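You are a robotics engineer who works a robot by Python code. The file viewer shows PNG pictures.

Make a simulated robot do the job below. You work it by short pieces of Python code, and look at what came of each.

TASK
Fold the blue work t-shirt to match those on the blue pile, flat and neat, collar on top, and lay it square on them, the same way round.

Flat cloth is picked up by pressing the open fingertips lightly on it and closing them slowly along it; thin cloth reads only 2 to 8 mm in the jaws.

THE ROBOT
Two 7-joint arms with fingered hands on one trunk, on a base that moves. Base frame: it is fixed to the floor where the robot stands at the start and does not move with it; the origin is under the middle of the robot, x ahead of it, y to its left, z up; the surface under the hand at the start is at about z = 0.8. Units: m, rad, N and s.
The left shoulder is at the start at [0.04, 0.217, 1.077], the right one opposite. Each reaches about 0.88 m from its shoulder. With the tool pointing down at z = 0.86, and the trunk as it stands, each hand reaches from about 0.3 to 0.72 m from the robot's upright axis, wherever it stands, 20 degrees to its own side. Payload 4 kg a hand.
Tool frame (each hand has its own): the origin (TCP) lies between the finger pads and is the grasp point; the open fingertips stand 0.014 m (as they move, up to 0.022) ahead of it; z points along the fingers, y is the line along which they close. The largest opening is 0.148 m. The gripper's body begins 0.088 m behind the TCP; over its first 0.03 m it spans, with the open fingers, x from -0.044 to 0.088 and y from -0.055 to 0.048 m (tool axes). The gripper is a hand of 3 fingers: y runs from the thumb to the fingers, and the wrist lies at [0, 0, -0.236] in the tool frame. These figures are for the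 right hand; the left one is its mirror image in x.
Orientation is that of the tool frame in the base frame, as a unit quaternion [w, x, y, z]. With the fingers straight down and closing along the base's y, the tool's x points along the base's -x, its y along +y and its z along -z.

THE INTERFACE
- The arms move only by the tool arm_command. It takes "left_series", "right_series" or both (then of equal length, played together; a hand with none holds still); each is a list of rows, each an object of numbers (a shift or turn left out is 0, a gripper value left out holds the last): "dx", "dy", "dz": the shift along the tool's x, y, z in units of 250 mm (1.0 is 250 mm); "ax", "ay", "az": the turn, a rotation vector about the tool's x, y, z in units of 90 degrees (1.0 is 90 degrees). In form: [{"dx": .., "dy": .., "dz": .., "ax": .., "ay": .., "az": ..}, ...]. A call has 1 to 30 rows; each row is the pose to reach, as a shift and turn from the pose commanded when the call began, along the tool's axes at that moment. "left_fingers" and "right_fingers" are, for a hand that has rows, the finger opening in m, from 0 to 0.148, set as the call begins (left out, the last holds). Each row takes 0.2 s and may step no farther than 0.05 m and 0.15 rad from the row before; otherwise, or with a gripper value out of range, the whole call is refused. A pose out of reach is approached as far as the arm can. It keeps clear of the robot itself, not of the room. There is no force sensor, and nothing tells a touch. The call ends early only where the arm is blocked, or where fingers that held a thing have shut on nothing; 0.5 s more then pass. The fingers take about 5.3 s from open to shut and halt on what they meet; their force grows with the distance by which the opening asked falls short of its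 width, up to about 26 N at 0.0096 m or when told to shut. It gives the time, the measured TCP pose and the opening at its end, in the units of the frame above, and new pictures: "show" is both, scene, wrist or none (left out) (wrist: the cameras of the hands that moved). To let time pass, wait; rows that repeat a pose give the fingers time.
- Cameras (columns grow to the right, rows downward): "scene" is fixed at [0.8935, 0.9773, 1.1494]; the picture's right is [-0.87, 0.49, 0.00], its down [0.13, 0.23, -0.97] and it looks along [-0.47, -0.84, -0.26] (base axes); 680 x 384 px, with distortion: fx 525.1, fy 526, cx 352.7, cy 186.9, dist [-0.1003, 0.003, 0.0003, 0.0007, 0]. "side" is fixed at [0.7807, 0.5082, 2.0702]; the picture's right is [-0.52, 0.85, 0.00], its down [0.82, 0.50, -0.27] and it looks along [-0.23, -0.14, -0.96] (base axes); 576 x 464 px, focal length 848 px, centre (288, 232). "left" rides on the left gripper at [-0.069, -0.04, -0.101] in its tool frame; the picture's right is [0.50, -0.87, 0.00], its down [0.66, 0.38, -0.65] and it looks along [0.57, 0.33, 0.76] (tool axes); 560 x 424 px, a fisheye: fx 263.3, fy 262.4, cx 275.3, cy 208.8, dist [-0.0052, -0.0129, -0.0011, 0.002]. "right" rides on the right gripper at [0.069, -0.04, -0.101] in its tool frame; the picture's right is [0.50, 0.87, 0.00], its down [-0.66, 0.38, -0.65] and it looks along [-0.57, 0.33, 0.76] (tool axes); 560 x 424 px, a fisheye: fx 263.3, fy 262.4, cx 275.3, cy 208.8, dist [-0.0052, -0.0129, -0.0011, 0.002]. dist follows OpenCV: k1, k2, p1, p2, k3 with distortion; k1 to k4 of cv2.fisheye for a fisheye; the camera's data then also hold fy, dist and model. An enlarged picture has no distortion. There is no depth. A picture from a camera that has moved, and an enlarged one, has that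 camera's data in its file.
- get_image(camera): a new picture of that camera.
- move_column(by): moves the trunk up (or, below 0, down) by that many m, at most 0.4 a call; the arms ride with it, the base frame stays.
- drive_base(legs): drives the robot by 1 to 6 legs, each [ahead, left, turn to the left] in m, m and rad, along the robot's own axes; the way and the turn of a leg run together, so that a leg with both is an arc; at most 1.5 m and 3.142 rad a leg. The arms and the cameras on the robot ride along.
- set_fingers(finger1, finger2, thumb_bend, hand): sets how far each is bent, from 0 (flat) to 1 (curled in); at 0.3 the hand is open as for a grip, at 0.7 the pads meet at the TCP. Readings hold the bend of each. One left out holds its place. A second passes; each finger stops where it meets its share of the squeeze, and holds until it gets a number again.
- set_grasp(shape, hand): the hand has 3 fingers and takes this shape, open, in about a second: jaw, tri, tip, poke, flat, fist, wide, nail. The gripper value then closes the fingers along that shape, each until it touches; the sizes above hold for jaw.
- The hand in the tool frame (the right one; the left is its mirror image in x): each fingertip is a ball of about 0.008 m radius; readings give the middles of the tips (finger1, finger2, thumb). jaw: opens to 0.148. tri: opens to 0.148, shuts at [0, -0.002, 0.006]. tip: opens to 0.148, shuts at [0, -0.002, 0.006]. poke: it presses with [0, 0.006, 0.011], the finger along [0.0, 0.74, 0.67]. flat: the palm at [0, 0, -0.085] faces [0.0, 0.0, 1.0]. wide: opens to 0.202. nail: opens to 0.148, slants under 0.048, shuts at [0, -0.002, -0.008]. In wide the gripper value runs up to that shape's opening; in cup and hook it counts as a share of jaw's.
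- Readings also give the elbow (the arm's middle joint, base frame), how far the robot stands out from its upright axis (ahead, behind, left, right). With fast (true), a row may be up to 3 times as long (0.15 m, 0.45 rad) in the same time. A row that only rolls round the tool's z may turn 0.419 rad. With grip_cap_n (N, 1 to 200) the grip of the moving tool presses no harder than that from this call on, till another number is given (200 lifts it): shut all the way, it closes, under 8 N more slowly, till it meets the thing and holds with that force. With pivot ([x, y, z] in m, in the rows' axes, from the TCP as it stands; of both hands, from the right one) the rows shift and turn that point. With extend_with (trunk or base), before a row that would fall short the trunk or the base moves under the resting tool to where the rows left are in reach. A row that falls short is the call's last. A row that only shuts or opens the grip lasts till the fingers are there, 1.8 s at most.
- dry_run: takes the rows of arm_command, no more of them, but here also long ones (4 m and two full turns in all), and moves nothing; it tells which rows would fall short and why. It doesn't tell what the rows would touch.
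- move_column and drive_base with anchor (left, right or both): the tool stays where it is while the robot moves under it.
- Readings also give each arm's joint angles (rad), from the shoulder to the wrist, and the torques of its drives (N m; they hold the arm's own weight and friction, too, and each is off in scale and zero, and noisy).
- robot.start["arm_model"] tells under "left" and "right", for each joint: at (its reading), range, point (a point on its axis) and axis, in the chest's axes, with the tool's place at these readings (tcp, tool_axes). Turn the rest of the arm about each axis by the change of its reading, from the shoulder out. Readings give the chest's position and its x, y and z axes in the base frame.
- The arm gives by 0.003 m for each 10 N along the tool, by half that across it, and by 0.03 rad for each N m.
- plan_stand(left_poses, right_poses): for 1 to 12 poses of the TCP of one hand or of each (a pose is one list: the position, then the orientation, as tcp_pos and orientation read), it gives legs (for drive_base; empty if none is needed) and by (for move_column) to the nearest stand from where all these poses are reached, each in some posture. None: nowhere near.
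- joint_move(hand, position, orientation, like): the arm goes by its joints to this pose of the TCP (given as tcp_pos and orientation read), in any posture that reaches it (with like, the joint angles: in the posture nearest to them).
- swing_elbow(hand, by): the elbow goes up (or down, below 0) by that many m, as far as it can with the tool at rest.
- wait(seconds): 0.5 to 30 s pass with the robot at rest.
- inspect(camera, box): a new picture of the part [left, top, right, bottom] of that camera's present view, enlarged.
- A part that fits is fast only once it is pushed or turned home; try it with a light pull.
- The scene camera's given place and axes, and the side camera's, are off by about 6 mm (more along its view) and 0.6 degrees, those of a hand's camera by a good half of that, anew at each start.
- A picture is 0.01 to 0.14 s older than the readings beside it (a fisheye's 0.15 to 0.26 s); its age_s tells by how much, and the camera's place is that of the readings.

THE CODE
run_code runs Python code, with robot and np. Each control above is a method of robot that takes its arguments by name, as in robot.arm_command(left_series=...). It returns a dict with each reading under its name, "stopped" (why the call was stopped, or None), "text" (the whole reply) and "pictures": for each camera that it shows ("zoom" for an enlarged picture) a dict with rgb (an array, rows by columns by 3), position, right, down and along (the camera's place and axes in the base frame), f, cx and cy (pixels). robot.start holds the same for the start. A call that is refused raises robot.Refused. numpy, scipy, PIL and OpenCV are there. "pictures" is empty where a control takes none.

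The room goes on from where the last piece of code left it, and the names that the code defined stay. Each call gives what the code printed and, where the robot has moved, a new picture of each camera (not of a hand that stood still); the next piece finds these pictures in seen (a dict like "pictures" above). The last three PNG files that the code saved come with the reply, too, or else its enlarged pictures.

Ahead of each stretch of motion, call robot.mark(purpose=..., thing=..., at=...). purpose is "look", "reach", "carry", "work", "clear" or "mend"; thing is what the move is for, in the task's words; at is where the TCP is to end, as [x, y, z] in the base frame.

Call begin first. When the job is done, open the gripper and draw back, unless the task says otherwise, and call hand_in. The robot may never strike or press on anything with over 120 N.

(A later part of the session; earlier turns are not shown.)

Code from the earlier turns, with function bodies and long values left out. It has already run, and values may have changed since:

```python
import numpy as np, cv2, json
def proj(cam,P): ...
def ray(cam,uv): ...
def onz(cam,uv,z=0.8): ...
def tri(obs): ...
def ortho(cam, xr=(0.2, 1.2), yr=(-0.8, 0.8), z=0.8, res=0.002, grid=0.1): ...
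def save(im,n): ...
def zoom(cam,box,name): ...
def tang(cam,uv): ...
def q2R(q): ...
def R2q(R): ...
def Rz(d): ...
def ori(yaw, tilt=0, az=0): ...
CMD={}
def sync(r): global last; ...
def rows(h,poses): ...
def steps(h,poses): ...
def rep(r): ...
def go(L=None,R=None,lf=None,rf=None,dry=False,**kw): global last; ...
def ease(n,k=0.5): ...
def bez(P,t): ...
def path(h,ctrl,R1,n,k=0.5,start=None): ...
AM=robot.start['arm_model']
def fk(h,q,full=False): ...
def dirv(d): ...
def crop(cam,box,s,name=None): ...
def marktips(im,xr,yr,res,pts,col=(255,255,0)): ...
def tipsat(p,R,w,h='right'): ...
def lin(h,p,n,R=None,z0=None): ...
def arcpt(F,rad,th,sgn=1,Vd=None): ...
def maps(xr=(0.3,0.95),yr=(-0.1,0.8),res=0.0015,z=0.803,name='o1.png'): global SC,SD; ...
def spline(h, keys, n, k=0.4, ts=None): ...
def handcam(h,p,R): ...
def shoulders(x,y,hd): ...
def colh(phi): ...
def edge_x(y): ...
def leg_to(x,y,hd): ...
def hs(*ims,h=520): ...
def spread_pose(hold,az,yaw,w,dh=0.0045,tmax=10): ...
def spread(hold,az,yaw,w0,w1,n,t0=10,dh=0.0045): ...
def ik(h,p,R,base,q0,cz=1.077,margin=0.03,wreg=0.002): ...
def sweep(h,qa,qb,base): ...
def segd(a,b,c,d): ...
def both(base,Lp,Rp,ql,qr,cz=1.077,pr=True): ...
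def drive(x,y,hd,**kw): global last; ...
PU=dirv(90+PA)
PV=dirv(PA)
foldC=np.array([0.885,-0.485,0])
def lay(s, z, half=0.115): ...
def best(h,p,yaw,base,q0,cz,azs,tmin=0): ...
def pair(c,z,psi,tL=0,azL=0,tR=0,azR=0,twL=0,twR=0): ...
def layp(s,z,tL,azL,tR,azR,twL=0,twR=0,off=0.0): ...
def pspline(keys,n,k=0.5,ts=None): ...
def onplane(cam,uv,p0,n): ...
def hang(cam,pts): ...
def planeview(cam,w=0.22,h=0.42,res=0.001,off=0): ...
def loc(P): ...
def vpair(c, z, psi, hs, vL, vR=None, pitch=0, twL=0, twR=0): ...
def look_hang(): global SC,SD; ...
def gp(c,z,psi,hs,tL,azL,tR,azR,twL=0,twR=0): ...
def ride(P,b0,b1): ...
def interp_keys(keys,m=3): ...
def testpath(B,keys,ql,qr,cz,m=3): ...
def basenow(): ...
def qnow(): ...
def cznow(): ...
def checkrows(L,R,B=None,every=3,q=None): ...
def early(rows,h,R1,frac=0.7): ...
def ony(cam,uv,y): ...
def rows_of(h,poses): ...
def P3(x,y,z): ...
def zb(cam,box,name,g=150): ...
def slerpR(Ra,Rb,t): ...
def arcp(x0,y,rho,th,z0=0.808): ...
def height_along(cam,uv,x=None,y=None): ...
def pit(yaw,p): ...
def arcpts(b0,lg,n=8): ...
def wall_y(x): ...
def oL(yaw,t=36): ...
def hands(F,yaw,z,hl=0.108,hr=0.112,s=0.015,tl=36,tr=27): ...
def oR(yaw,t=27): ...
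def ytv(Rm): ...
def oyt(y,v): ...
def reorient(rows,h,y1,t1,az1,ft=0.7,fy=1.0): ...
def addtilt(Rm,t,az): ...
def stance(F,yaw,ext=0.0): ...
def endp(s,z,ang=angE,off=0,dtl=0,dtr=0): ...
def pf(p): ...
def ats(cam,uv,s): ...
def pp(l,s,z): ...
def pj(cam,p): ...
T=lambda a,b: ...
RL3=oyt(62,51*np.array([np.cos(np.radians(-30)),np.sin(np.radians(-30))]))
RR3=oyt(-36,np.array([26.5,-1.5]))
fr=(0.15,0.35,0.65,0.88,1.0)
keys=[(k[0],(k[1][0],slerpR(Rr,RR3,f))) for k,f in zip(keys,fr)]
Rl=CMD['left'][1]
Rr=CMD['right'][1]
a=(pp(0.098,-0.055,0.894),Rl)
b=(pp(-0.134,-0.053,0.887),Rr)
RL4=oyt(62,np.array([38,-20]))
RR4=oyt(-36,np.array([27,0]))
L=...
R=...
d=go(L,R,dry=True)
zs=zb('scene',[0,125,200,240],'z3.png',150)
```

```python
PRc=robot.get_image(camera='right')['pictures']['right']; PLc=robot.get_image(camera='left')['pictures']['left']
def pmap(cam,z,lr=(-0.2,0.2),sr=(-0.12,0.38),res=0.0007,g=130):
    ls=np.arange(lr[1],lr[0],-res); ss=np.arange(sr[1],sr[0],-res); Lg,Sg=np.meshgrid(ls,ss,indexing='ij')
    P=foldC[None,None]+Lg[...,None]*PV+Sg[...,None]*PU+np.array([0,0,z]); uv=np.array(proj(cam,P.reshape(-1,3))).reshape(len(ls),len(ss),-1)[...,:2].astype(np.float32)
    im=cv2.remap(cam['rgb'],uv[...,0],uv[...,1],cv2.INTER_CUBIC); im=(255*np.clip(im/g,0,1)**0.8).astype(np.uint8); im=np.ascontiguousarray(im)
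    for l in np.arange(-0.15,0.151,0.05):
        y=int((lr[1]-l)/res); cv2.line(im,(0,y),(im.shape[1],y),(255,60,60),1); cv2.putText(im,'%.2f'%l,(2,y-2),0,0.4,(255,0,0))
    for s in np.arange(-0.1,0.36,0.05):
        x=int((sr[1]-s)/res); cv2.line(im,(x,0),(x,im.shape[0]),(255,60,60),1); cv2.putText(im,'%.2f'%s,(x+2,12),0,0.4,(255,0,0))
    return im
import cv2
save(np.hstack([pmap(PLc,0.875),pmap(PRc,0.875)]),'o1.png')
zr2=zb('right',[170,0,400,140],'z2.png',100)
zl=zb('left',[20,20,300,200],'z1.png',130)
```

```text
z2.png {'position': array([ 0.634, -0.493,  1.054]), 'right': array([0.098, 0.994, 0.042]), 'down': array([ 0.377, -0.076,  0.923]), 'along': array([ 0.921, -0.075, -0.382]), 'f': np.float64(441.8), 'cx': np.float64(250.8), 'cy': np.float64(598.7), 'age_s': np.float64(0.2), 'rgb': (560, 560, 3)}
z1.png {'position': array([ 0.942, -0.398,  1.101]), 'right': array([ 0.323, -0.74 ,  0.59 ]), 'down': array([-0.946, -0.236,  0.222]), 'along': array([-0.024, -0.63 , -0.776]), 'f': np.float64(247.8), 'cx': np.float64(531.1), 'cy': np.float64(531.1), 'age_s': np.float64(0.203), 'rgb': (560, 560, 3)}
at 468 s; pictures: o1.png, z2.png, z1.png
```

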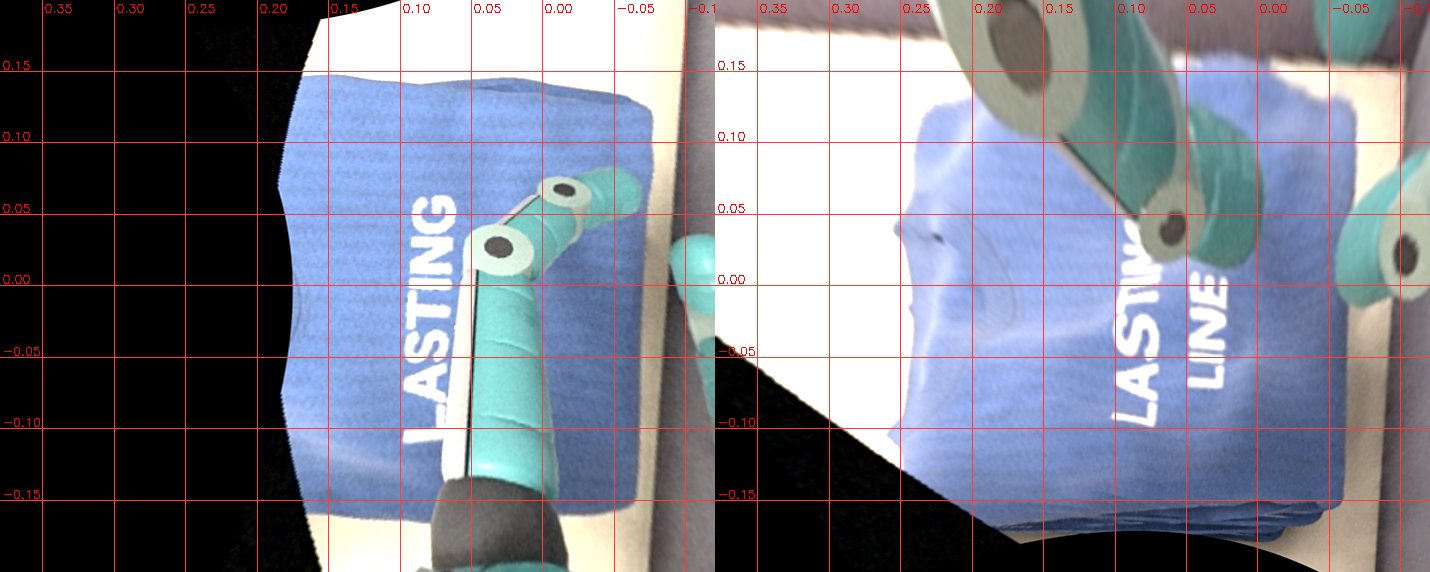

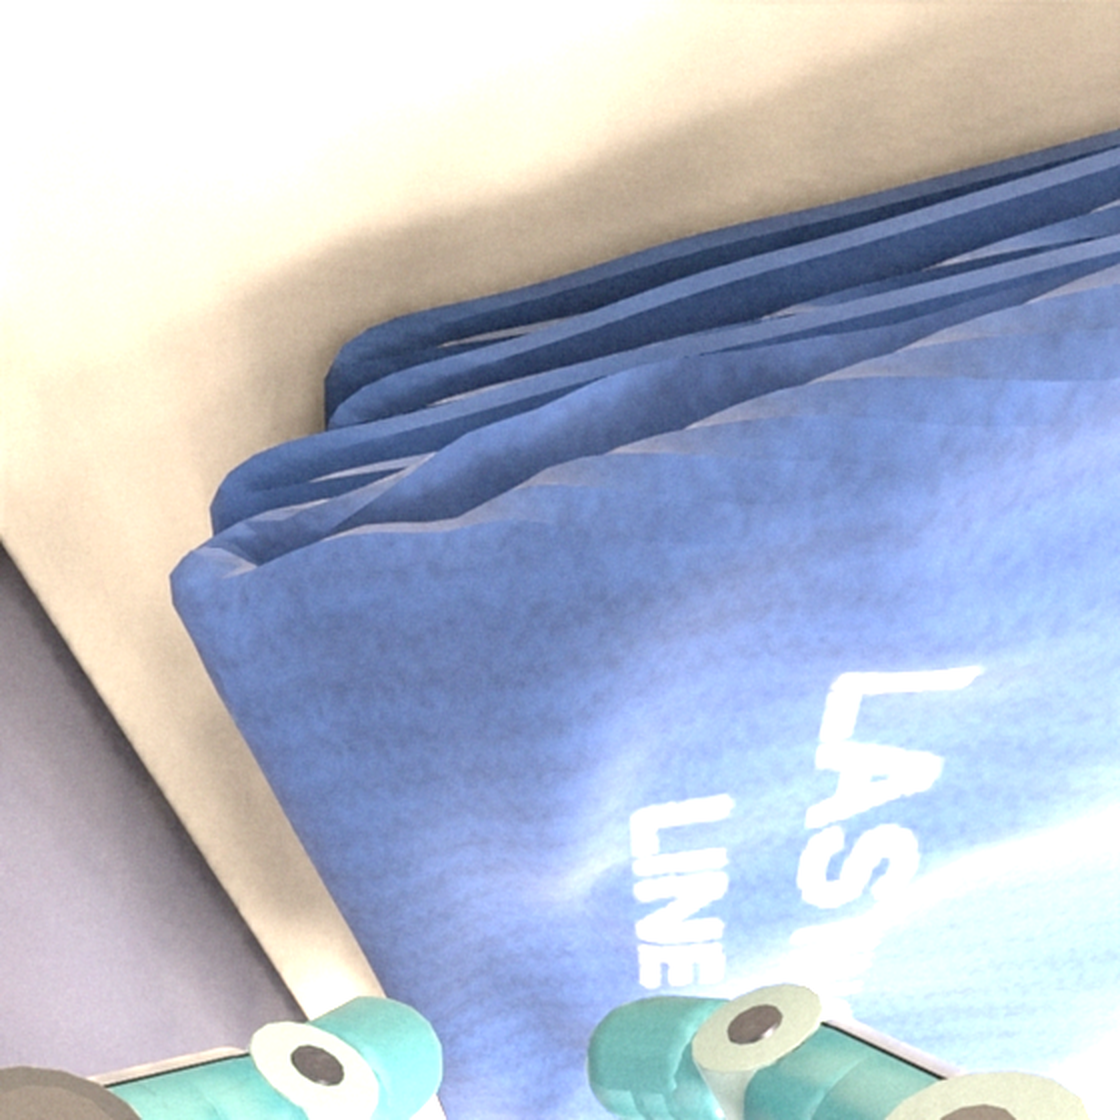

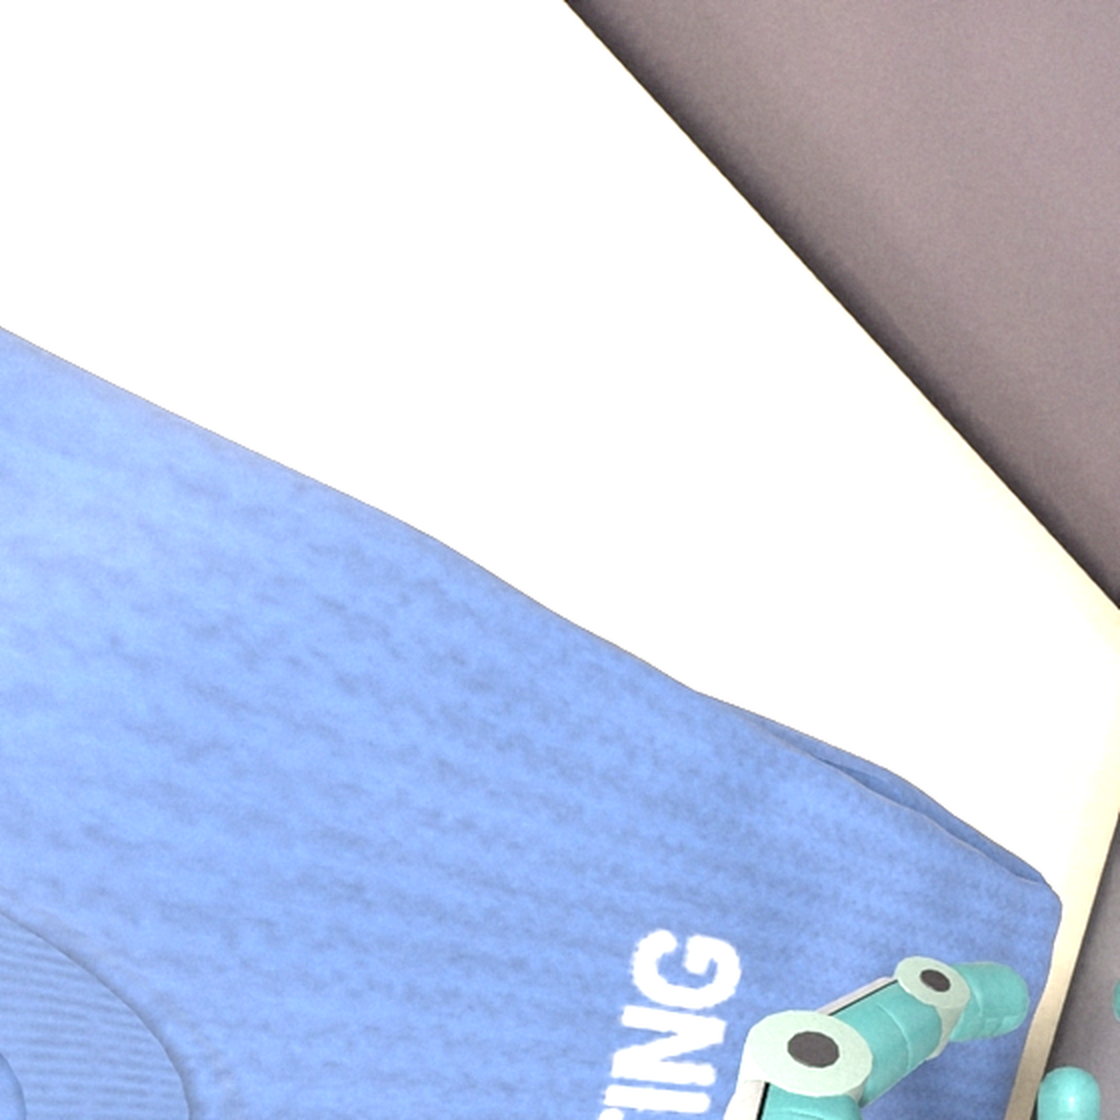

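```python
for nm,uv,s in (('far sh',(143,440),0.245),('far side',(135,360),0.16),('far bulge',(107,320),0.03),('near sh',(1147,333),0.262),('near side',(1075,272),0.15),('top far sh',(212,485),0.25),('top near sh',(1102,385),0.258),('mid far sh',(268,580),0.28),('mid near sh',(1151,447),0.283),('collar arch',(790,285),0.19),('fold top near',(880,180),-0.04),('fold top mid',(560,205),-0.05),('fold top far',(165,243),-0.05),('hem far',(232,445),0.235)):
    print(nm,ats(zs,(uv[0]/2,uv[1]/2),s))
for z in (0.86,0.87,0.88):
    print(z,'L cam far',[pf(onz(PLc,u,z))[:2] for u in ((50,38),(110,52),(195,73),(255,107),(274,127))],'near',[pf(onz(PLc,u,z))[:2] for u in ((35,364),(100,368),(185,361),(217,352))])
    print(z,'R cam near',[pf(onz(zr2,(u/2,v/2),z))[:2] for u,v in ((172,572),(450,440),(690,355),(960,320),(1118,262))])
print('LASTING L corner',pf(tri([(PLc,(81,331)),(zr2,(985/2,668/2))])[0]),pf(tri([(PLc,(105,333)),(zr2,(835/2,673/2))])[0]))
print('corners',pf(tri([(PLc,(217,352)),(zr2,(172/2,572/2))])[0]),pf(tri([(PLc,(274,127)),(PRc,(267,197))])[0]))
```

```text
far sh [0.152 0.245 0.873]
far side [0.148 0.16  0.881]
far bulge [0.151 0.03  0.87 ]
near sh [-0.154  0.262  0.867]
near side [-0.161  0.15   0.869]
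top far sh [0.137 0.25  0.857]
top near sh [-0.138  0.258  0.849]
mid far sh [0.128 0.28  0.831]
mid near sh [-0.146  0.283  0.83 ]
collar arch [-0.05   0.19   0.886]
fold top near [-0.135 -0.04   0.879]
fold top mid [-0.012 -0.05   0.881]
fold top far [ 0.126 -0.05   0.882]
hem far [0.129 0.235 0.865]
0.86 L cam far [array([0.152, 0.169]), array([0.149, 0.104]), array([0.152, 0.018]), array([ 0.14 , -0.055]), array([ 0.126, -0.085])] near [array([-0.178,  0.168]), array([-0.177,  0.082]), array([-0.174, -0.029]), array([-0.166, -0.074])]
0.86 R cam near [array([-0.145, -0.063]), array([-0.154, -0.   ]), array([-0.156,  0.044]), array([-0.15,  0.09]), array([-0.152,  0.114])]
0.87 L cam far [array([0.148, 0.165]), array([0.145, 0.103]), array([0.148, 0.021]), array([ 0.137, -0.05 ]), array([ 0.124, -0.078])] near [array([-0.168,  0.164]), array([-0.167,  0.082]), array([-0.164, -0.025]), array([-0.156, -0.068])]
0.87 R cam near [array([-0.151, -0.058]), array([-0.159,  0.001]), array([-0.161,  0.043]), array([-0.155,  0.086]), array([-0.157,  0.109])]
0.88 L cam far [array([0.145, 0.161]), array([0.142, 0.102]), array([0.145, 0.023]), array([ 0.134, -0.044]), array([ 0.121, -0.071])] near [array([-0.158,  0.16 ]), array([-0.157,  0.082]), array([-0.154, -0.02 ]), array([-0.146, -0.061])]
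0.88 R cam near [array([-0.156, -0.054]), array([-0.164,  0.002]), array([-0.166,  0.042]), array([-0.16 ,  0.083]), array([-0.162,  0.104])]
LASTING L corner [-0.101  0.098  0.886] [-0.105  0.071  0.882]
corners [-0.151 -0.061  0.874] [ 0.121 -0.069  0.877]
at 468 s; pictures: none, as the robot has not moved
```

```python
old=dict(PRc); old.update(position=np.array([0.643,-0.535,0.946]),right=np.array([0.098,0.995,0.019]),down=np.array([0.38,-0.055,0.924]),along=np.array([0.92,-0.084,-0.383]))
nrm=np.array([-np.sin(np.radians(3.2)),np.cos(np.radians(3.2)),0])
def line2(cam,uv):
    o=np.array(cam['position']); d=np.array(ray(cam,uv)); d=d[-1] if d.ndim>1 else d
    return np.array([o@nrm,o[2]]),np.array([d@nrm,d[2]])
def edge_rows(cam,cols,r0,r1):
    g=cam['rgb'].astype(float).mean(2); out=[]
    for c in cols:
        v=g[r0:r1,c-1:c+2].mean(1); dv=np.diff(v); i=np.argmax(dv); w=dv[max(i-2,0):i+3].clip(0); out.append((c,r0+max(i-2,0)+0.5+(w*np.arange(len(w))).sum()/w.sum()))
    return out
pts=edge_rows(PRc,(25,50,80,100),110,210); print(pts)
for uo in ((20,331),(60,336),(100,339),(220,331)):
    o1,d1=line2(old,uo); res=[]
    for un in pts:
        o2,d2=line2(PRc,un); t=np.linalg.solve(np.c_[d1,-d2],o2-o1); res.append((o1+t[0]*d1).round(3))
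    print(uo,res)
print('table end',[round(float(onz(zr2,(u/2,v/2),0.801)@nrm),3) for u,v in ((0,540),(160,795),(300,1015))],'foldC',foldC@nrm)
BP=(0.158,-0.14,62)
qr0=np.array([1.8,1.4,-1.8,0.8,-1.9,1.8,2.5])
for nm,p,Rm in (('pad0',pp(-0.01,-0.102,0.835),ori(-113,6,-45)),('pad1',pp(0,-0.028,0.835),ori(-113,4,-45)),('far0',pp(0.21,0.19,0.875),ori(-23,16,7)),('far0b',pp(0.21,0.19,0.875),ori(97,16,7)),('near0',pp(-0.21,0.19,0.875),ori(-83,0,0)),('near0b',pp(-0.21,0.19,0.875),ori(37,0,0))):
    q,e,a,pts_=ik('right',p,Rm,BP,qr0,1.075); print(nm,p.round(3),round(e,3),round(a,2),q.round(2),'elb',pts_[3].round(2),'wr',pts_[5].round(2))
print(AM['right']['range'])
```

```text
[(25, np.float64(132.42543859649123)), (50, np.float64(152.4979338842975)), (80, np.float64(174.54516129032257)), (100, np.float64(188.5042735042735))]
(20, 331) [array([-0.684,  0.968]), array([-0.684,  0.968]), array([-0.683,  0.967]), array([-0.683,  0.967])]
(60, 336) [array([-0.683,  0.968]), array([-0.683,  0.968]), array([-0.683,  0.968]), array([-0.683,  0.968])]
(100, 339) [array([-0.682,  0.969]), array([-0.682,  0.969]), array([-0.682,  0.968]), array([-0.681,  0.968])]
(220, 331) [array([-0.68,  0.97]), array([-0.68,  0.97]), array([-0.68 ,  0.969]), array([-0.68 ,  0.969])]
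table end [-0.67, -0.671, -0.671] foldC -0.5336458025472107
pad0 [ 0.888 -0.587  0.835] 0.0 0.0 [ 1.54  2.03 -1.62  0.75 -2.1   1.74  2.82] elb [ 0.6  -0.49  1.08] wr [ 0.87 -0.57  1.07]
pad1 [ 0.888 -0.513  0.835] 0.0 0.0 [ 1.73  2.05 -1.58  1.04 -2.38  1.95  2.97] elb [ 0.6  -0.49  1.05] wr [ 0.88 -0.5   1.07]
far0 [ 1.07  -0.271  0.875] 0.0 0.0 [ 1.79  1.34 -1.85  0.35 -1.95  1.57  1.6 ] elb [ 0.73 -0.27  1.09] wr [ 1.01 -0.28  1.1 ]
far0b [ 1.07  -0.271  0.875] 0.0 0.0 [ 1.82  1.34 -1.91  0.36 -1.91  1.56 -0.49] elb [ 0.73 -0.27  1.09] wr [ 1.01 -0.28  1.1 ]
near0 [ 0.653 -0.322  0.875] 0.0 0.0 [ 1.96  2.34 -1.49  2.36 -2.66  2.7   2.97] elb [ 0.51 -0.53  0.99] wr [ 0.65 -0.32  1.11]
near0b [ 0.653 -0.322  0.875] 0.0 0.0 [ 1.38  2.4  -1.41  2.36 -2.01  1.8   1.41] elb [ 0.49 -0.55  1.13] wr [ 0.65 -0.32  1.11]
[[-1.15192, 2.96706], [-0.40143, 2.56563], [-2.56563, 2.56563], [0.03491, 2.51327], [-2.86234, 2.86234], [-2.86234, 2.86234], [-3.00197, 3.00197]]
at 468 s; pictures: none, as the robot has not moved
```

```python
BP=(0.166,-0.15,66)
qr0=np.array([1.8,1.6,-1.8,1.2,-1.9,1.8,-1.0])
for nm,p,Rm in (('rod0',pp(0.005,-0.087,0.886),ori(147,52,-3)),('rod1',pp(0.005,-0.05,0.886),ori(147,52,-3)),('far a',pp(0.19,0.07,0.86),ori(97,18,0)),('far b',pp(0.19,0.22,0.86),ori(97,14,7)),('near a',pp(-0.20,0.08,0.86),ori(157,0,0)),('near b',pp(-0.20,0.22,0.86),ori(157,0,0))):
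    q,e,a,pts_=ik('right',p,Rm,BP,qr0,1.075); print(nm,p.round(3),round(e,3),round(a,2),q.round(2),'elb',pts_[3].round(2),'wr',pts_[5].round(2))
b0=basenow(); B1=(0.132,-0.175,15)
def legs_between(a,b):
    t=np.radians(b[2]-a[2]); d=Rz(-(a[2]+b[2])/2)@np.array([b[0]-a[0],b[1]-a[1],0]); s=1 if abs(t)<1e-4 else np.sin(t/2)/(t/2)
    return [float(d[0]/s),float(d[1]/s),float(t)]
for a,b in ((b0,B1),(B1,BP),(b0,BP)):
    print([round(edge_x(p[1])-colh(p[2]-3.2)-p[0],3) for p in arcpts(a,legs_between(a,b),6)])
L=reorient(path('left',[P3(0.80,-0.33,1.04),P3(0.648,-0.216,1.02)],CMD['left'][1],12),'left',20,0,0,1.0)
checkrows(L,[CMD['right']]*len(L)); d=go(L,None,dry=True)
```

```text
rod0 [ 0.901 -0.571  0.886] 0.001 0.0 [ 2.45  2.54 -1.17  1.6  -2.83  1.71 -1.79] elb [ 0.51 -0.47  0.86] wr [ 0.72 -0.56  1.03]
rod1 [ 0.896 -0.534  0.886] 0.001 0.0 [ 1.1   2.54 -1.94  1.74 -2.76  0.2   0.53] elb [ 0.48 -0.53  1.19] wr [ 0.71 -0.52  1.03]
far a [ 1.065 -0.392  0.86 ] 0.0 0.0 [ 1.84  1.62 -1.68  0.4  -2.15  1.55 -0.66] elb [ 0.72 -0.34  1.08] wr [ 0.99 -0.39  1.08]
far b [ 1.047 -0.243  0.86 ] 0.0 0.0 [ 1.83  1.59 -1.76  0.83 -2.19  1.66 -0.22] elb [ 0.72 -0.33  1.08] wr [ 0.99 -0.25  1.09]
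near a [ 0.677 -0.43   0.86 ] 0.021 0.04 [ 1.89  2.54 -1.42  2.07 -2.83  2.75 -1.71] elb [ 0.48 -0.54  0.99] wr [ 0.7  -0.42  1.1 ]
near b [ 0.66  -0.291  0.86 ] 0.0 0.0 [ 1.6   2.38 -1.49  2.42 -2.18  2.02 -0.65] elb [ 0.53 -0.54  1.07] wr [ 0.66 -0.29  1.1 ]
[np.float64(0.022), np.float64(0.024), np.float64(0.03), np.float64(0.042), np.float64(0.05), np.float64(0.043)]
[np.float64(0.03), np.float64(0.022), np.float64(0.017), np.float64(0.017), np.float64(0.021), np.float64(0.029)]
[np.float64(0.012), np.float64(0.017), np.float64(0.008), np.float64(-0.004), np.float64(0.004), np.float64(0.029)]
L 0.0 0.0 [ 1.87  0.61 -1.69  1.22 -2.24  1.54  0.22] R 0.0 0.0 [ 1.72 -0.2  -1.29  0.68 -2.27  1.66  1.9 ] gap 0.155 elbR [ 0.38 -0.53  1.14]
L 0.0 0.0 [ 2.04  0.78 -1.77  1.55 -2.11  1.8   0.02] R 0.0 0.0 [ 1.72 -0.2  -1.29  0.68 -2.27  1.66  1.9 ] gap 0.172 elbR [ 0.38 -0.53  1.14]
L 0.0 0.0 [ 2.17  0.91 -1.81  1.81 -1.97  2.01 -0.17] R 0.0 0.0 [ 1.72 -0.2  -1.29  0.68 -2.27  1.66  1.9 ] gap 0.239 elbR [ 0.38 -0.53  1.14]
L 0.0 0.0 [ 2.22  1.   -1.83  1.97 -1.86  2.12 -0.31] R 0.0 0.0 [ 1.72 -0.2  -1.29  0.68 -2.27  1.66  1.9 ] gap 0.286 elbR [ 0.38 -0.53  1.14]
[('left', (np.float64(0.0412), 0.101))]
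every row is in reach
left fingertips at the last pose, as now bent (base frame): [[0.661, -0.201, 1.014], [0.627, -0.212, 1.015], [0.655, -0.237, 1.014]]
at 468 s; pictures: scene, side
```

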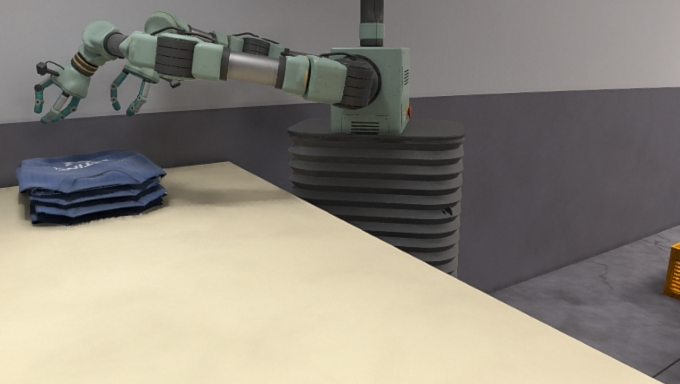

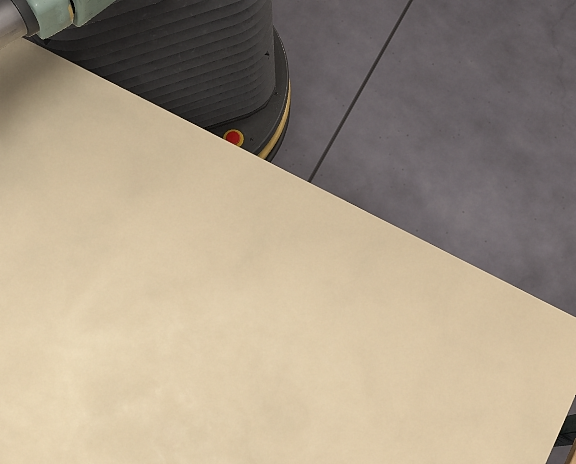

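```python
BA=(0.138,-0.125,-14)
qr0=np.array([1.7,0.4,-1.7,0.9,-1.9,1.3,-1.0])
for nm,p,Rm in (('rod0',pp(0.005,-0.087,0.886),ori(147,52,-3)),('rod1',pp(0.005,-0.05,0.886),ori(147,52,-3)),('near a',pp(-0.20,0.08,0.86),ori(157,0,0)),('near b',pp(-0.20,0.22,0.86),ori(157,0,0))):
    q,e,a,pts_=ik('right',p,Rm,BA,qr0,1.075); print(nm,p.round(3),round(e,3),round(a,2),q.round(2),'elb',pts_[3].round(2),'wr',pts_[5].round(2))
print([round(edge_x(p[1])-colh(p[2]-3.2)-p[0],3) for p in arcpts(b0,legs_between(b0,BA),6)])
robot.mark(purpose='mend',thing='top shirt of the blue pile: push it back square',at=[0.896,-0.534,0.886])
r=go(L,None)
r=drive(*BA)
```

```text
rod0 [ 0.901 -0.571  0.886] 0.0 0.0 [ 1.49  0.37 -1.53  0.61 -1.87  0.71 -1.15] elb [ 0.44 -0.53  1.05] wr [ 0.72 -0.56  1.03]
rod1 [ 0.896 -0.534  0.886] 0.0 0.0 [ 1.5   0.4  -1.59  0.8  -2.06  0.72 -0.86] elb [ 0.43 -0.54  1.05] wr [ 0.71 -0.52  1.03]
near a [ 0.677 -0.43   0.86 ] 0.0 0.0 [ 1.77  0.41 -1.9   1.24 -1.82  1.68 -1.15] elb [ 0.42 -0.54  1.14] wr [ 0.68 -0.43  1.1 ]
near b [ 0.66  -0.291  0.86 ] 0.0 0.0 [ 1.77  0.22 -1.85  1.37 -1.83  1.66 -0.81] elb [ 0.46 -0.48  1.14] wr [ 0.66 -0.29  1.1 ]
[np.float64(0.021), np.float64(0.02), np.float64(0.02), np.float64(0.021), np.float64(0.025), np.float64(0.031)]
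t 471.7 stopped None base [0.1482, -0.1973, -0.682] chest z 1.0746
left [0.6476, -0.2156, 1.0202] err mm [-0.4  0.4  0.2] rot 0.009 w 0.0281 
  tips [[-0.018, 0.0093, 0.0062], [0.0177, 0.0111, 0.005], [-0.0007, -0.023, 0.006]] 
  q [2.222, 1.007, -1.801, 1.997, -1.862, 2.138, -0.293] tq [9.11, -4.28, 6.41, -3.59, 0.03, -0.04, 0.02] elb [0.643, 0.06, 1.203]
right [0.7501, -0.501, 0.9998] err mm [-0.9  0.5 -0.2] rot 0.005 w 0.0261 
  tips [[0.0182, 0.0113, 0.006], [-0.0191, 0.0106, 0.0055], [-0.001, -0.0214, 0.006]] 
  q [1.723, -0.166, -1.292, 0.784, -2.283, 1.677, 1.962] tq [20.06, 1.0, 4.36, 1.52, -0.04, -0.23, 0.09] elb [0.372, -0.542, 1.137]
t 473.8 stopped None base [0.138, -0.1222, -0.251] chest z 1.0746
left [0.5991, 0.0701, 1.0196] err mm [0. 0. 0.] rot 0.0 w 0.0281 
  tips [[-0.018, 0.0093, 0.0062], [0.0177, 0.0111, 0.005], [-0.0007, -0.023, 0.006]] 
  q [2.22, 1.005, -1.801, 1.997, -1.862, 2.135, -0.293] tq [9.25, -4.39, 7.26, -2.97, 0.02, -0.05, 0.06] elb [0.478, 0.317, 1.203]
right [0.8125, -0.144, 1.0] err mm [0. 0. 0.] rot 0.0 w 0.0261 
  tips [[0.0182, 0.0113, 0.006], [-0.0191, 0.0106, 0.0055], [-0.001, -0.0214, 0.006]] 
  q [1.723, -0.166, -1.292, 0.784, -2.283, 1.677, 1.962] tq [19.94, 1.59, 4.51, 1.34, -0.04, -0.24, 0.04] elb [0.488, -0.342, 1.138]
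at 474 s; pictures: scene, right, left, side
```

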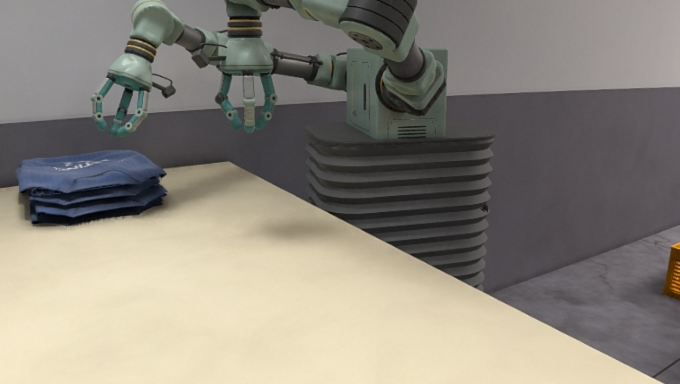

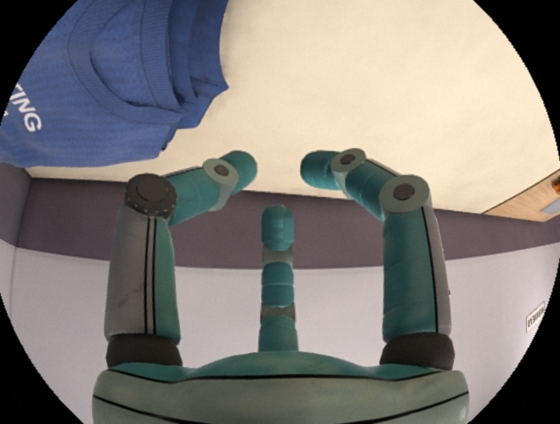

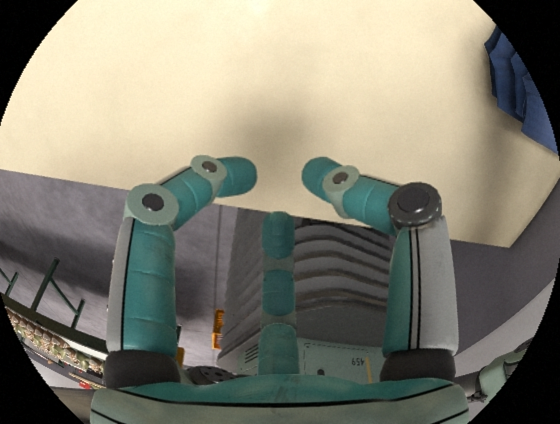

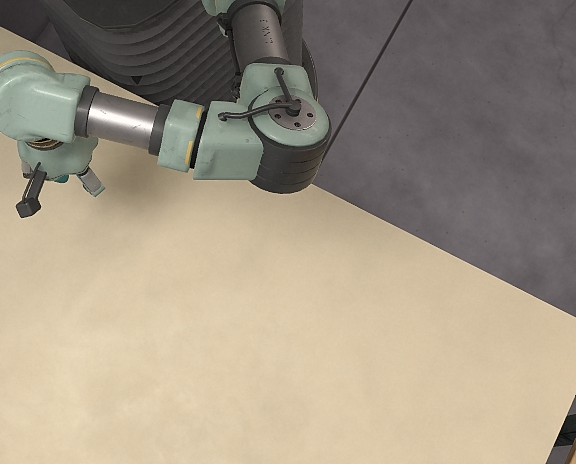

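```python
r=robot.set_grasp(shape='flat',hand='right'); last=r; print(r['right_fingertips'],r['right_width']); print(r['text'][:300])
print(ytv(CMD['right'][1]))
R=path('right',[P3(0.84,-0.25,1.02),pp(0.005,0.05,1.01),pp(0.005,-0.05,0.975)],CMD['right'][1],24,k=0.3)
R=reorient(R,'right',147,52,-5,1.0,0.86)
checkrows([CMD['left']]*len(R),R); d=go(None,R,dry=True)
print([ (p+Rm@np.array([0.108,-0.0625,-0.11])).round(2) for p,Rm in R[2::3]])
```

```text
[[0.0144, 0.0132, 0.0142], [-0.0159, 0.0086, 0.0145], [-0.0005, 0.0301, -0.0086]] 0.142
t: 474.7
left_tcp_pos: [0.5995, 0.0689, 1.0197]
left_orientation: [-0.003, -0.383, 0.924, 0.0]
left_width: 0.0281
left_shape: jaw
left_bend: [0.63, 0.63, 0.62]
left_fingertips: [[-0.018, 0.0093, 0.0062], [0.0177, 0.0111, 0.005], [-0.0007, -0.023, 0.006]]
left_joint angles: [2.22, 1.005, -1.801, 1.99
(np.float64(-11.092911783953781), array([24.43611204, 11.10704255]))
L 0.0 0.0 [ 2.21  1.   -1.81  1.97 -1.87  2.13 -0.31] R 0.0 0.0 [ 1.73 -0.13 -1.33  0.75 -2.25  1.62  1.58] gap 0.309 elbR [ 0.48 -0.35  1.14]
L 0.0 0.0 [ 2.21  1.   -1.81  1.97 -1.87  2.13 -0.31] R 0.0 0.0 [ 1.74 -0.03 -1.39  0.83 -2.22  1.56  1.19] gap 0.345 elbR [ 0.48 -0.39  1.14]
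L 0.0 0.0 [ 2.21  1.   -1.81  1.97 -1.87  2.13 -0.31] R 0.0 0.0 [ 1.75  0.07 -1.44  0.89 -2.19  1.47  0.76] gap 0.39 elbR [ 0.47 -0.43  1.14]
L 0.0 0.0 [ 2.21  1.   -1.81  1.97 -1.87  2.13 -0.31] R 0.0 0.0 [ 1.74  0.17 -1.49  0.92 -2.16  1.36  0.29] gap 0.433 elbR [ 0.46 -0.46  1.14]
L 0.0 0.0 [ 2.21  1.   -1.81  1.97 -1.87  2.13 -0.31] R 0.0 0.0 [ 1.73  0.25 -1.54  0.91 -2.13  1.23 -0.17] gap 0.433 elbR [ 0.45 -0.49  1.13]
L 0.0 0.0 [ 2.21  1.   -1.81  1.97 -1.87  2.13 -0.31] R 0.0 0.0 [ 1.71  0.31 -1.57  0.88 -2.1   1.1  -0.59] gap 0.433 elbR [ 0.44 -0.51  1.12]
L 0.0 0.0 [ 2.21  1.   -1.81  1.97 -1.87  2.13 -0.31] R 0.0 0.0 [ 1.68  0.36 -1.59  0.84 -2.07  0.98 -0.92] gap 0.433 elbR [ 0.44 -0.52  1.11]
L 0.0 0.0 [ 2.21  1.   -1.81  1.97 -1.87  2.13 -0.31] R 0.0 0.0 [ 1.64  0.38 -1.57  0.8  -2.06  0.89 -0.95] gap 0.433 elbR [ 0.43 -0.53  1.1 ]
[('right', (np.float64(0.0212), 0.158))]
every row is in reach
right fingertips at the last pose, as now bent (base frame): [[0.91, -0.554, 0.97], [0.898, -0.535, 0.95], [0.88, -0.56, 0.968]]
[array([ 0.69, -0.27,  1.05]), array([ 0.73, -0.35,  1.06]), array([ 0.78, -0.41,  1.09]), array([ 0.83, -0.46,  1.12]), array([ 0.87, -0.49,  1.14]), array([ 0.89, -0.5 ,  1.16]), array([ 0.89, -0.5 ,  1.15]), array([ 0.89, -0.53,  1.14])]
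at 475 s; pictures: scene, right, side
```

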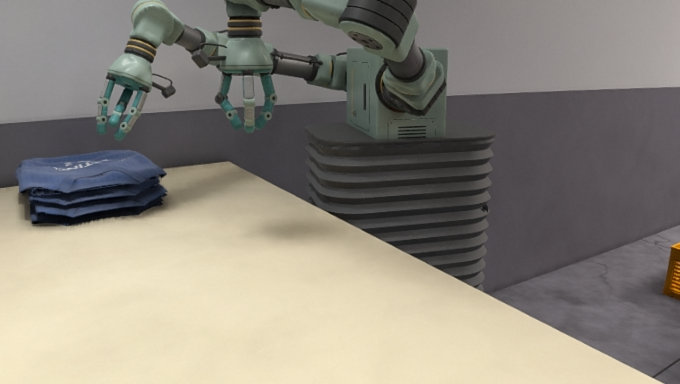

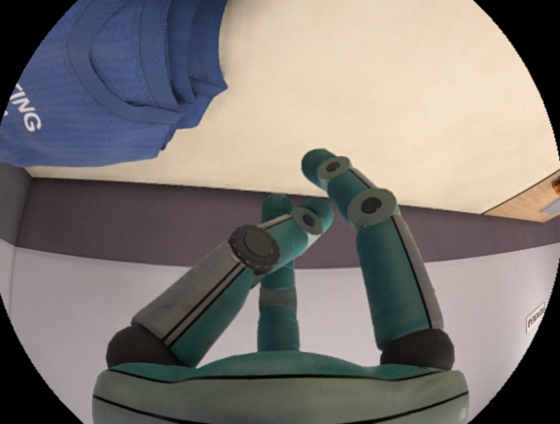

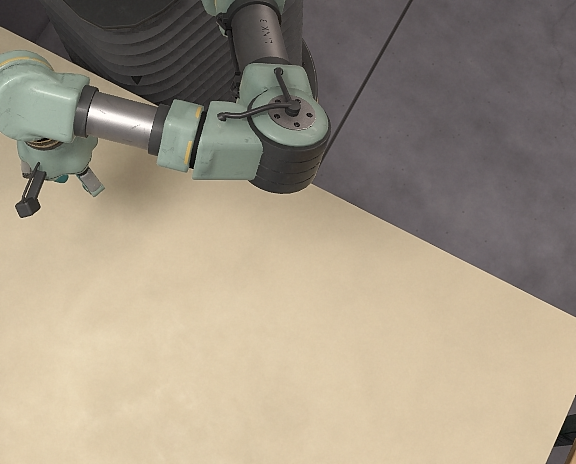

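```python
print(CMD)
print(last['text'] if isinstance(last,dict) and 'text' in last else last)
r=robot.get_image(camera='right'); 
from PIL import Image
Image.fromarray(r['pictures']['right']['rgb']).save('r0.png')
r2=robot.get_image(camera='scene'); Image.fromarray(r2['pictures']['scene']['rgb']).save('s0.png')
r3=robot.get_image(camera='side'); Image.fromarray(r3['pictures']['side']['rgb']).save('d0.png')
print(PU,PV,foldC)
```

```text
{'left': (array([0.5991, 0.0701, 1.0196]), array([[-7.06743297e-01, -7.07453959e-01, -4.77573153e-03],
       [-7.07441965e-01,  7.06759289e-01, -4.14403158e-03],
       [ 6.30700417e-03,  4.49786351e-04, -9.99980009e-01]])), 'right': (array([ 0.8125, -0.144 ,  1.    ]), array([[-0.90149812,  0.13539032,  0.41106033],
       [ 0.22868072,  0.95540338,  0.18684088],
       [-0.36743198,  0.26243827, -0.89225551]]))}
t: 474.7
left_tcp_pos: [0.5995, 0.0689, 1.0197]
left_orientation: [-0.003, -0.383, 0.924, 0.0]
left_width: 0.0281
left_shape: jaw
left_bend: [0.63, 0.63, 0.62]
left_fingertips: [[-0.018, 0.0093, 0.0062], [0.0177, 0.0111, 0.005], [-0.0007, -0.023, 0.006]]
left_joint angles: [2.22, 1.005, -1.801, 1.995, -1.862, 2.135, -0.291]
left_joint torques: [9.51, -4.23, 6.73, -3.03, 0.07, -0.05, -0.01]
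left_elbow: [0.478, 0.317, 1.203]
right_tcp_pos: [0.8128, -0.1454, 0.9997]
right_orientation: [0.202, 0.093, 0.968, 0.117]
right_width: 0.142
right_shape: flat
right_bend: [0.61, 0.6, 0.81]
right_fingertips: [[0.0144, 0.0132, 0.0142], [-0.0159, 0.0086, 0.0145], [-0.0005, 0.0301, -0.0086]]
right_joint angles: [1.723, -0.166, -1.292, 0.784, -2.283, 1.677, 1.962]
right_joint torques: [19.85, 0.64, 4.46, 1.25, -0.03, -0.26, 0.08]
right_elbow: [0.488, -0.343, 1.137]
trunk travel left (down, up): [-0.245, 0.261]
robot x, y, heading: [0.138, -0.1222, -0.251]
stands out: [0.69, 0.28, 0.58, 0.28]
chest position: [0.1462, -0.1226, 1.0746]
chest axes: [[0.9698, -0.2437, -0.0046], [0.2437, 0.9698, -0.002], [0.005, 0.0008, 1.0]]
[-0.12186934  0.99254615  0.        ] [0.99254615 0.12186934 0.        ] [ 0.885 -0.485  0.   ]
at 475 s; pictures: r0.png, s0.png, d0.png
```

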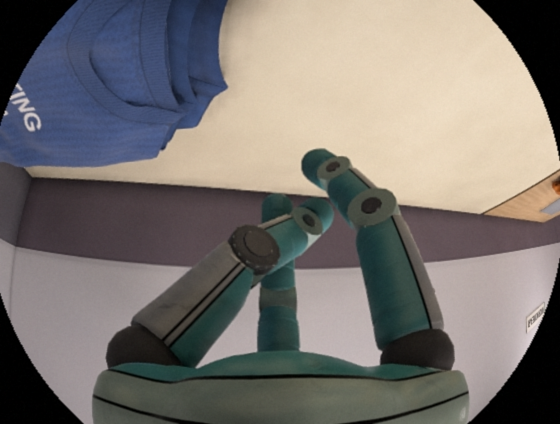

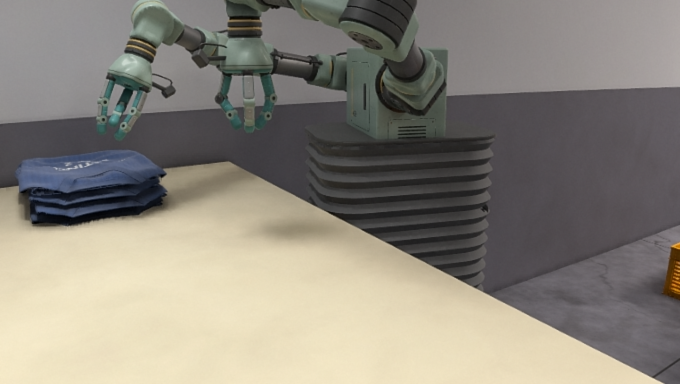

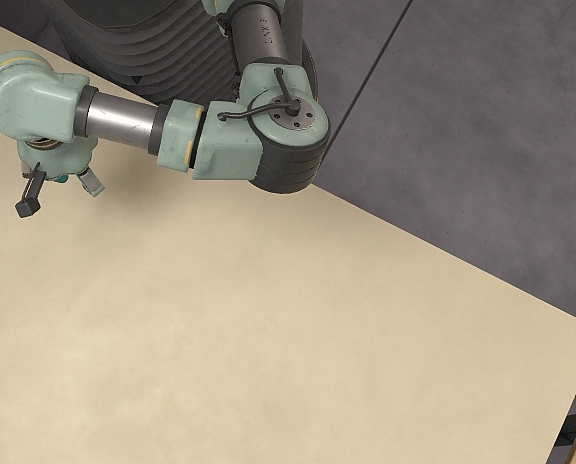

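```python
print(r['text'][:1500])
print(r.keys())
z=zb('scene',[0,125,200,240],'z1.png',150)
import inspect
```

```text
taken
dict_keys(['stopped', 'text', 'taken', 'pictures'])
z1.png {'position': array([0.894, 0.977, 1.149]), 'right': array([-0.872,  0.489,  0.   ]), 'down': array([ 0.127,  0.227, -0.966]), 'along': array([-0.472, -0.842, -0.261]), 'f': np.float64(1636.3), 'cx': np.float64(1160.2), 'cy': np.float64(207.2), 'age_s': np.float64(0.137), 'rgb': (385, 680, 3)}
at 475 s; pictures: z1.png
```

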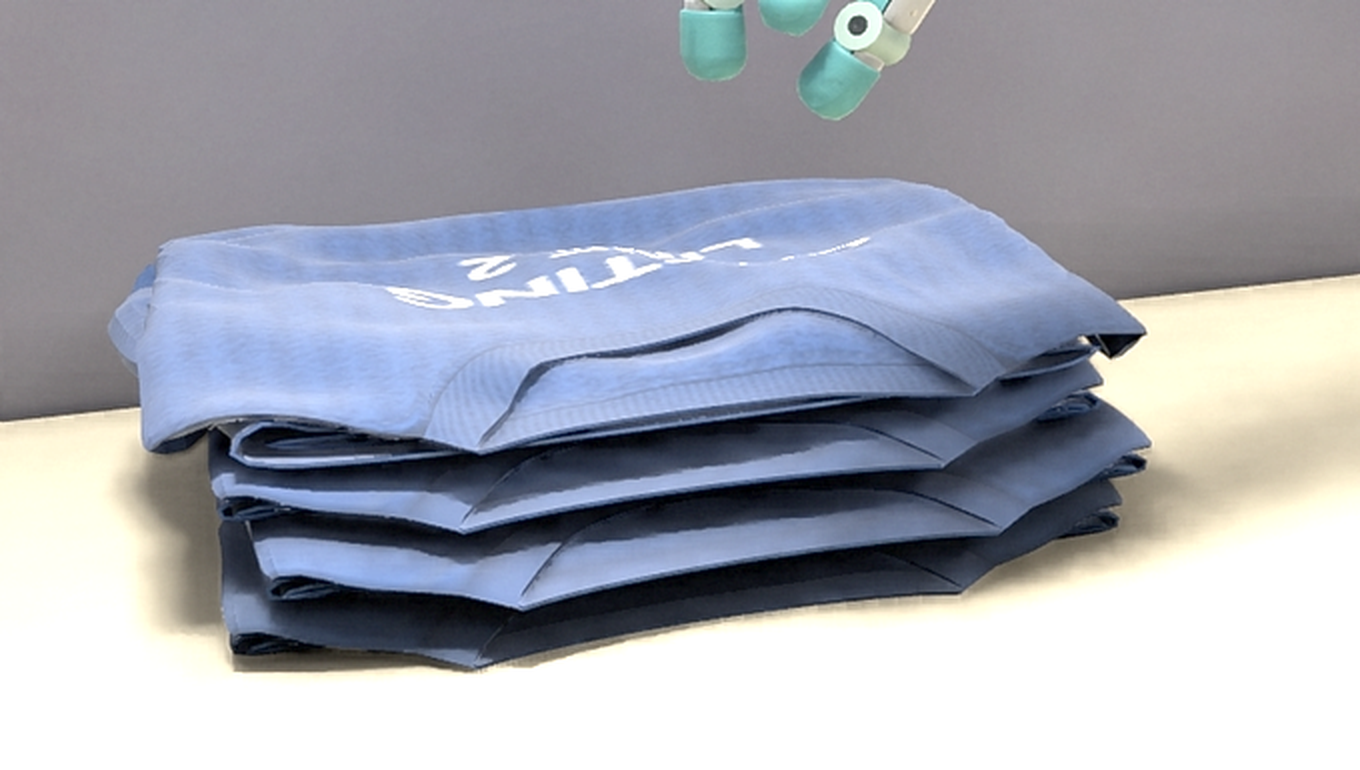

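```python
B=basenow(); print(B, [ (y,round(edge_x(y),3)) for y in (-0.5,-0.3,-0.1,0.1)] if True else '')
def wall_y(x): return np.interp(x,[0.39,0.70,0.89,1.2],[-0.662,-0.645,-0.634,-0.617])
ql,qr=qnow()
e2=np.array([-0.866,0.5,0])
def fpose(l,s,z,tilt,az,rad=0.082,zt=0.006,roll=0):
    R=ori(az+150+roll,tilt,az); tip=e2*rad+np.array([0,0,zt]); return pp(l,s,z)-R@tip,R
q0=np.array([1.7,-0.2,-1.3,0.7,-0.5,1.6,0.0])
for base in [B,(0.135,-0.14,0.0),(0.132,-0.175,15),(0.13,-0.15,15),(0.13,-0.13,30)]:
    bb=tuple(base)
    for tilt in (35,45,55,65,72):
        p,R=fpose(0.015,-0.086,0.813,tilt,-3)
        best=None
        for qq in [qr, q0, np.array([1.7,-0.2,-1.3,0.7,-2.3,1.6,-0.8]),np.array([1.2,-0.2,-0.8,0.7,-2.3,1.2,-0.8])]:
            q,e,a,pts=ik('right',p,R,bb,qq,cznow())
            if best is None or e+0.3*a<best[1]+0.3*best[2]-1e-4: best=(q,e,a,pts)
        q,e,a,pts=best
        palm=p+R@(e2*0.048+np.array([0,0,-0.085]))
        print(np.round(bb,2),tilt,'err',round(e,3),round(a,2),q.round(2),'elb',pts[3].round(2),'wr',pts[5].round(3),'wallgap',round(pts[5][1]-wall_y(pts[5][0]),3),'palm',pf(palm))
```

```text
(0.138, -0.1222, np.float64(-14.381240657783662)) [(-0.5, 0.43), (-0.3, 0.419), (-0.1, 0.408), (0.1, 0.397)]
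[  0.14  -0.12 -14.38] 35 err 0.079 0.15 [ 1.53  0.13 -1.75  0.19 -1.55  0.87 -1.43] elb [ 0.47 -0.45  1.06] wr [ 0.738 -0.53   1.041] wallgap 0.113 palm [-0.009 -0.082  0.907]
[  0.14  -0.12 -14.38] 45 err 0.053 0.09 [ 1.49  0.14 -1.44  0.19 -1.77  0.77 -1.45] elb [ 0.47 -0.45  1.05] wr [ 0.735 -0.538  1.032] wallgap 0.105 palm [-0.025 -0.079  0.901]
[  0.14  -0.12 -14.38] 55 err 0.027 0.04 [ 1.45  0.16 -1.2   0.19 -1.85  0.63 -1.51] elb [ 0.47 -0.46  1.04] wr [ 0.731 -0.547  1.015] wallgap 0.096 palm [-0.039 -0.076  0.893]
[  0.14  -0.12 -14.38] 65 err 0.002 0.0 [ 1.44  0.18 -1.64  0.21 -1.11  0.39 -1.69] elb [ 0.46 -0.47  1.03] wr [ 0.724 -0.558  0.99 ] wallgap 0.086 palm [-0.052 -0.074  0.882]
[  0.14  -0.12 -14.38] 72 err 0.0 0.0 [ 1.51  0.33 -2.04  0.59 -2.83  0.01  0.6 ] elb [ 0.44 -0.52  1.04] wr [ 0.706 -0.558  0.966] wallgap 0.087 palm [-0.06  -0.073  0.873]
[ 0.14 -0.14  0.  ] 35 err 0.038 0.08 [ 1.52  0.38 -1.48  0.19 -1.83  1.   -1.48] elb [ 0.52 -0.46  1.06] wr [ 0.79  -0.547  1.049] wallgap 0.093 palm [-0.009 -0.082  0.907]
[ 0.14 -0.14  0.  ] 45 err 0.01 0.02 [ 1.48  0.4  -1.21  0.2  -1.98  0.89 -1.51] elb [ 0.52 -0.47  1.05] wr [ 0.786 -0.558  1.04 ] wallgap 0.082 palm [-0.025 -0.079  0.901]
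[ 0.14 -0.14  0.  ] 55 err 0.0 0.0 [ 1.61  0.62 -2.02  0.72 -1.56  0.44 -0.89] elb [ 0.49 -0.55  1.08] wr [ 0.76  -0.561  1.019] wallgap 0.081 palm [-0.039 -0.076  0.893]
[ 0.14 -0.14  0.  ] 65 err 0.0 0.0 [ 1.73  0.68 -2.35  1.   -2.83  0.2   0.72] elb [ 0.47 -0.57  1.1 ] wr [ 0.726 -0.559  0.989] wallgap 0.085 palm [-0.052 -0.074  0.882]
[ 0.14 -0.14  0.  ] 72 err 0.0 0.0 [ 0.94  0.65 -0.56  1.11 -2.74  0.67 -0.93] elb [ 0.43 -0.56  0.92] wr [ 0.706 -0.558  0.966] wallgap 0.087 palm [-0.06  -0.073  0.873]
[ 0.13 -0.18 15.  ] 35 err 0.0 0.0 [ 1.62  0.71 -2.05  0.37 -1.36  0.99 -1.39] elb [ 0.57 -0.51  1.08] wr [ 0.839 -0.565  1.058] wallgap 0.072 palm [-0.009 -0.082  0.907]
[ 0.13 -0.18 15.  ] 45 err 0.0 0.0 [ 1.72  0.94 -2.06  0.92 -1.74  0.68 -0.81] elb [ 0.52 -0.58  1.1 ] wr [ 0.798 -0.563  1.042] wallgap 0.077 palm [-0.025 -0.079  0.901]
[ 0.13 -0.18 15.  ] 55 err 0.0 0.0 [ 1.54  1.1  -1.73  1.18 -2.31  0.66 -0.43] elb [ 0.49 -0.62  1.07] wr [ 0.76  -0.561  1.019] wallgap 0.081 palm [-0.039 -0.076  0.893]
[ 0.13 -0.18 15.  ] 65 err 0.0 0.0 [ 1.61  1.17 -1.92  1.35 -2.83  0.54  0.2 ] elb [ 0.47 -0.64  1.07] wr [ 0.726 -0.559  0.99 ] wallgap 0.085 palm [-0.052 -0.074  0.882]
[ 0.13 -0.18 15.  ] 72 err 0.004 0.03 [ 0.59  0.96 -0.29  1.41 -2.83  0.76 -0.73] elb [ 0.44 -0.62  0.91] wr [ 0.709 -0.568  0.968] wallgap 0.076 palm [-0.06  -0.073  0.873]
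[ 0.13 -0.15 15.  ] 35 err 0.005 0.01 [ 1.5   0.68 -1.25  0.2  -2.04  1.13 -1.56] elb [ 0.57 -0.47  1.06] wr [ 0.832 -0.562  1.057] wallgap 0.075 palm [-0.009 -0.082  0.907]
[ 0.13 -0.15 15.  ] 45 err 0.0 0.0 [ 1.69  0.95 -2.03  0.82 -1.63  0.68 -0.97] elb [ 0.52 -0.56  1.09] wr [ 0.798 -0.563  1.042] wallgap 0.077 palm [-0.025 -0.079  0.901]
[ 0.13 -0.15 15.  ] 55 err 0.0 0.0 [ 1.57  1.11 -1.78  1.11 -2.17  0.59 -0.53] elb [ 0.49 -0.6   1.07] wr [ 0.76  -0.561  1.019] wallgap 0.081 palm [-0.039 -0.076  0.893]
[ 0.13 -0.15 15.  ] 65 err 0.0 0.0 [ 1.74  1.16 -2.15  1.29 -2.83  0.42  0.36] elb [ 0.47 -0.62  1.09] wr [ 0.726 -0.559  0.989] wallgap 0.085 palm [-0.052 -0.074  0.882]
[ 0.13 -0.15 15.  ] 72 err 0.0 0.0 [ 0.55  0.92 -0.16  1.37 -2.83  0.78 -0.86] elb [ 0.44 -0.59  0.9 ] wr [ 0.706 -0.558  0.966] wallgap 0.087 palm [-0.06  -0.073  0.873]
[ 0.13 -0.13 30.  ] 35 err 0.0 0.0 [ 1.71  1.24 -1.96  0.67 -1.59  0.98 -1.33] elb [ 0.57 -0.52  1.08] wr [ 0.839 -0.565  1.058] wallgap 0.072 palm [-0.009 -0.082  0.907]
[ 0.13 -0.13 30.  ] 45 err 0.0 0.0 [ 1.57  1.43 -1.7   1.03 -1.91  0.8  -0.98] elb [ 0.52 -0.57  1.07] wr [ 0.798 -0.563  1.042] wallgap 0.077 palm [-0.025 -0.079  0.901]
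[ 0.13 -0.13 30.  ] 55 err 0.0 0.0 [ 1.38  1.55 -1.57  1.26 -2.16  0.58 -0.59] elb [ 0.49 -0.59  1.07] wr [ 0.76  -0.561  1.019] wallgap 0.081 palm [-0.039 -0.076  0.893]
[ 0.13 -0.13 30.  ] 65 err 0.0 0.0 [ 1.24  1.62 -1.56  1.41 -2.75  0.41  0.12] elb [ 0.46 -0.61  1.07] wr [ 0.726 -0.559  0.989] wallgap 0.085 palm [-0.052 -0.074  0.882]
[ 0.13 -0.13 30.  ] 72 err 0.006 0.02 [ 2.43  1.79 -2.54  1.48 -2.83  0.46 -0.09] elb [ 0.43 -0.62  1.01] wr [ 0.704 -0.564  0.974] wallgap 0.081 palm [-0.06  -0.073  0.873]
at 475 s; pictures: none, as the robot has not moved
```

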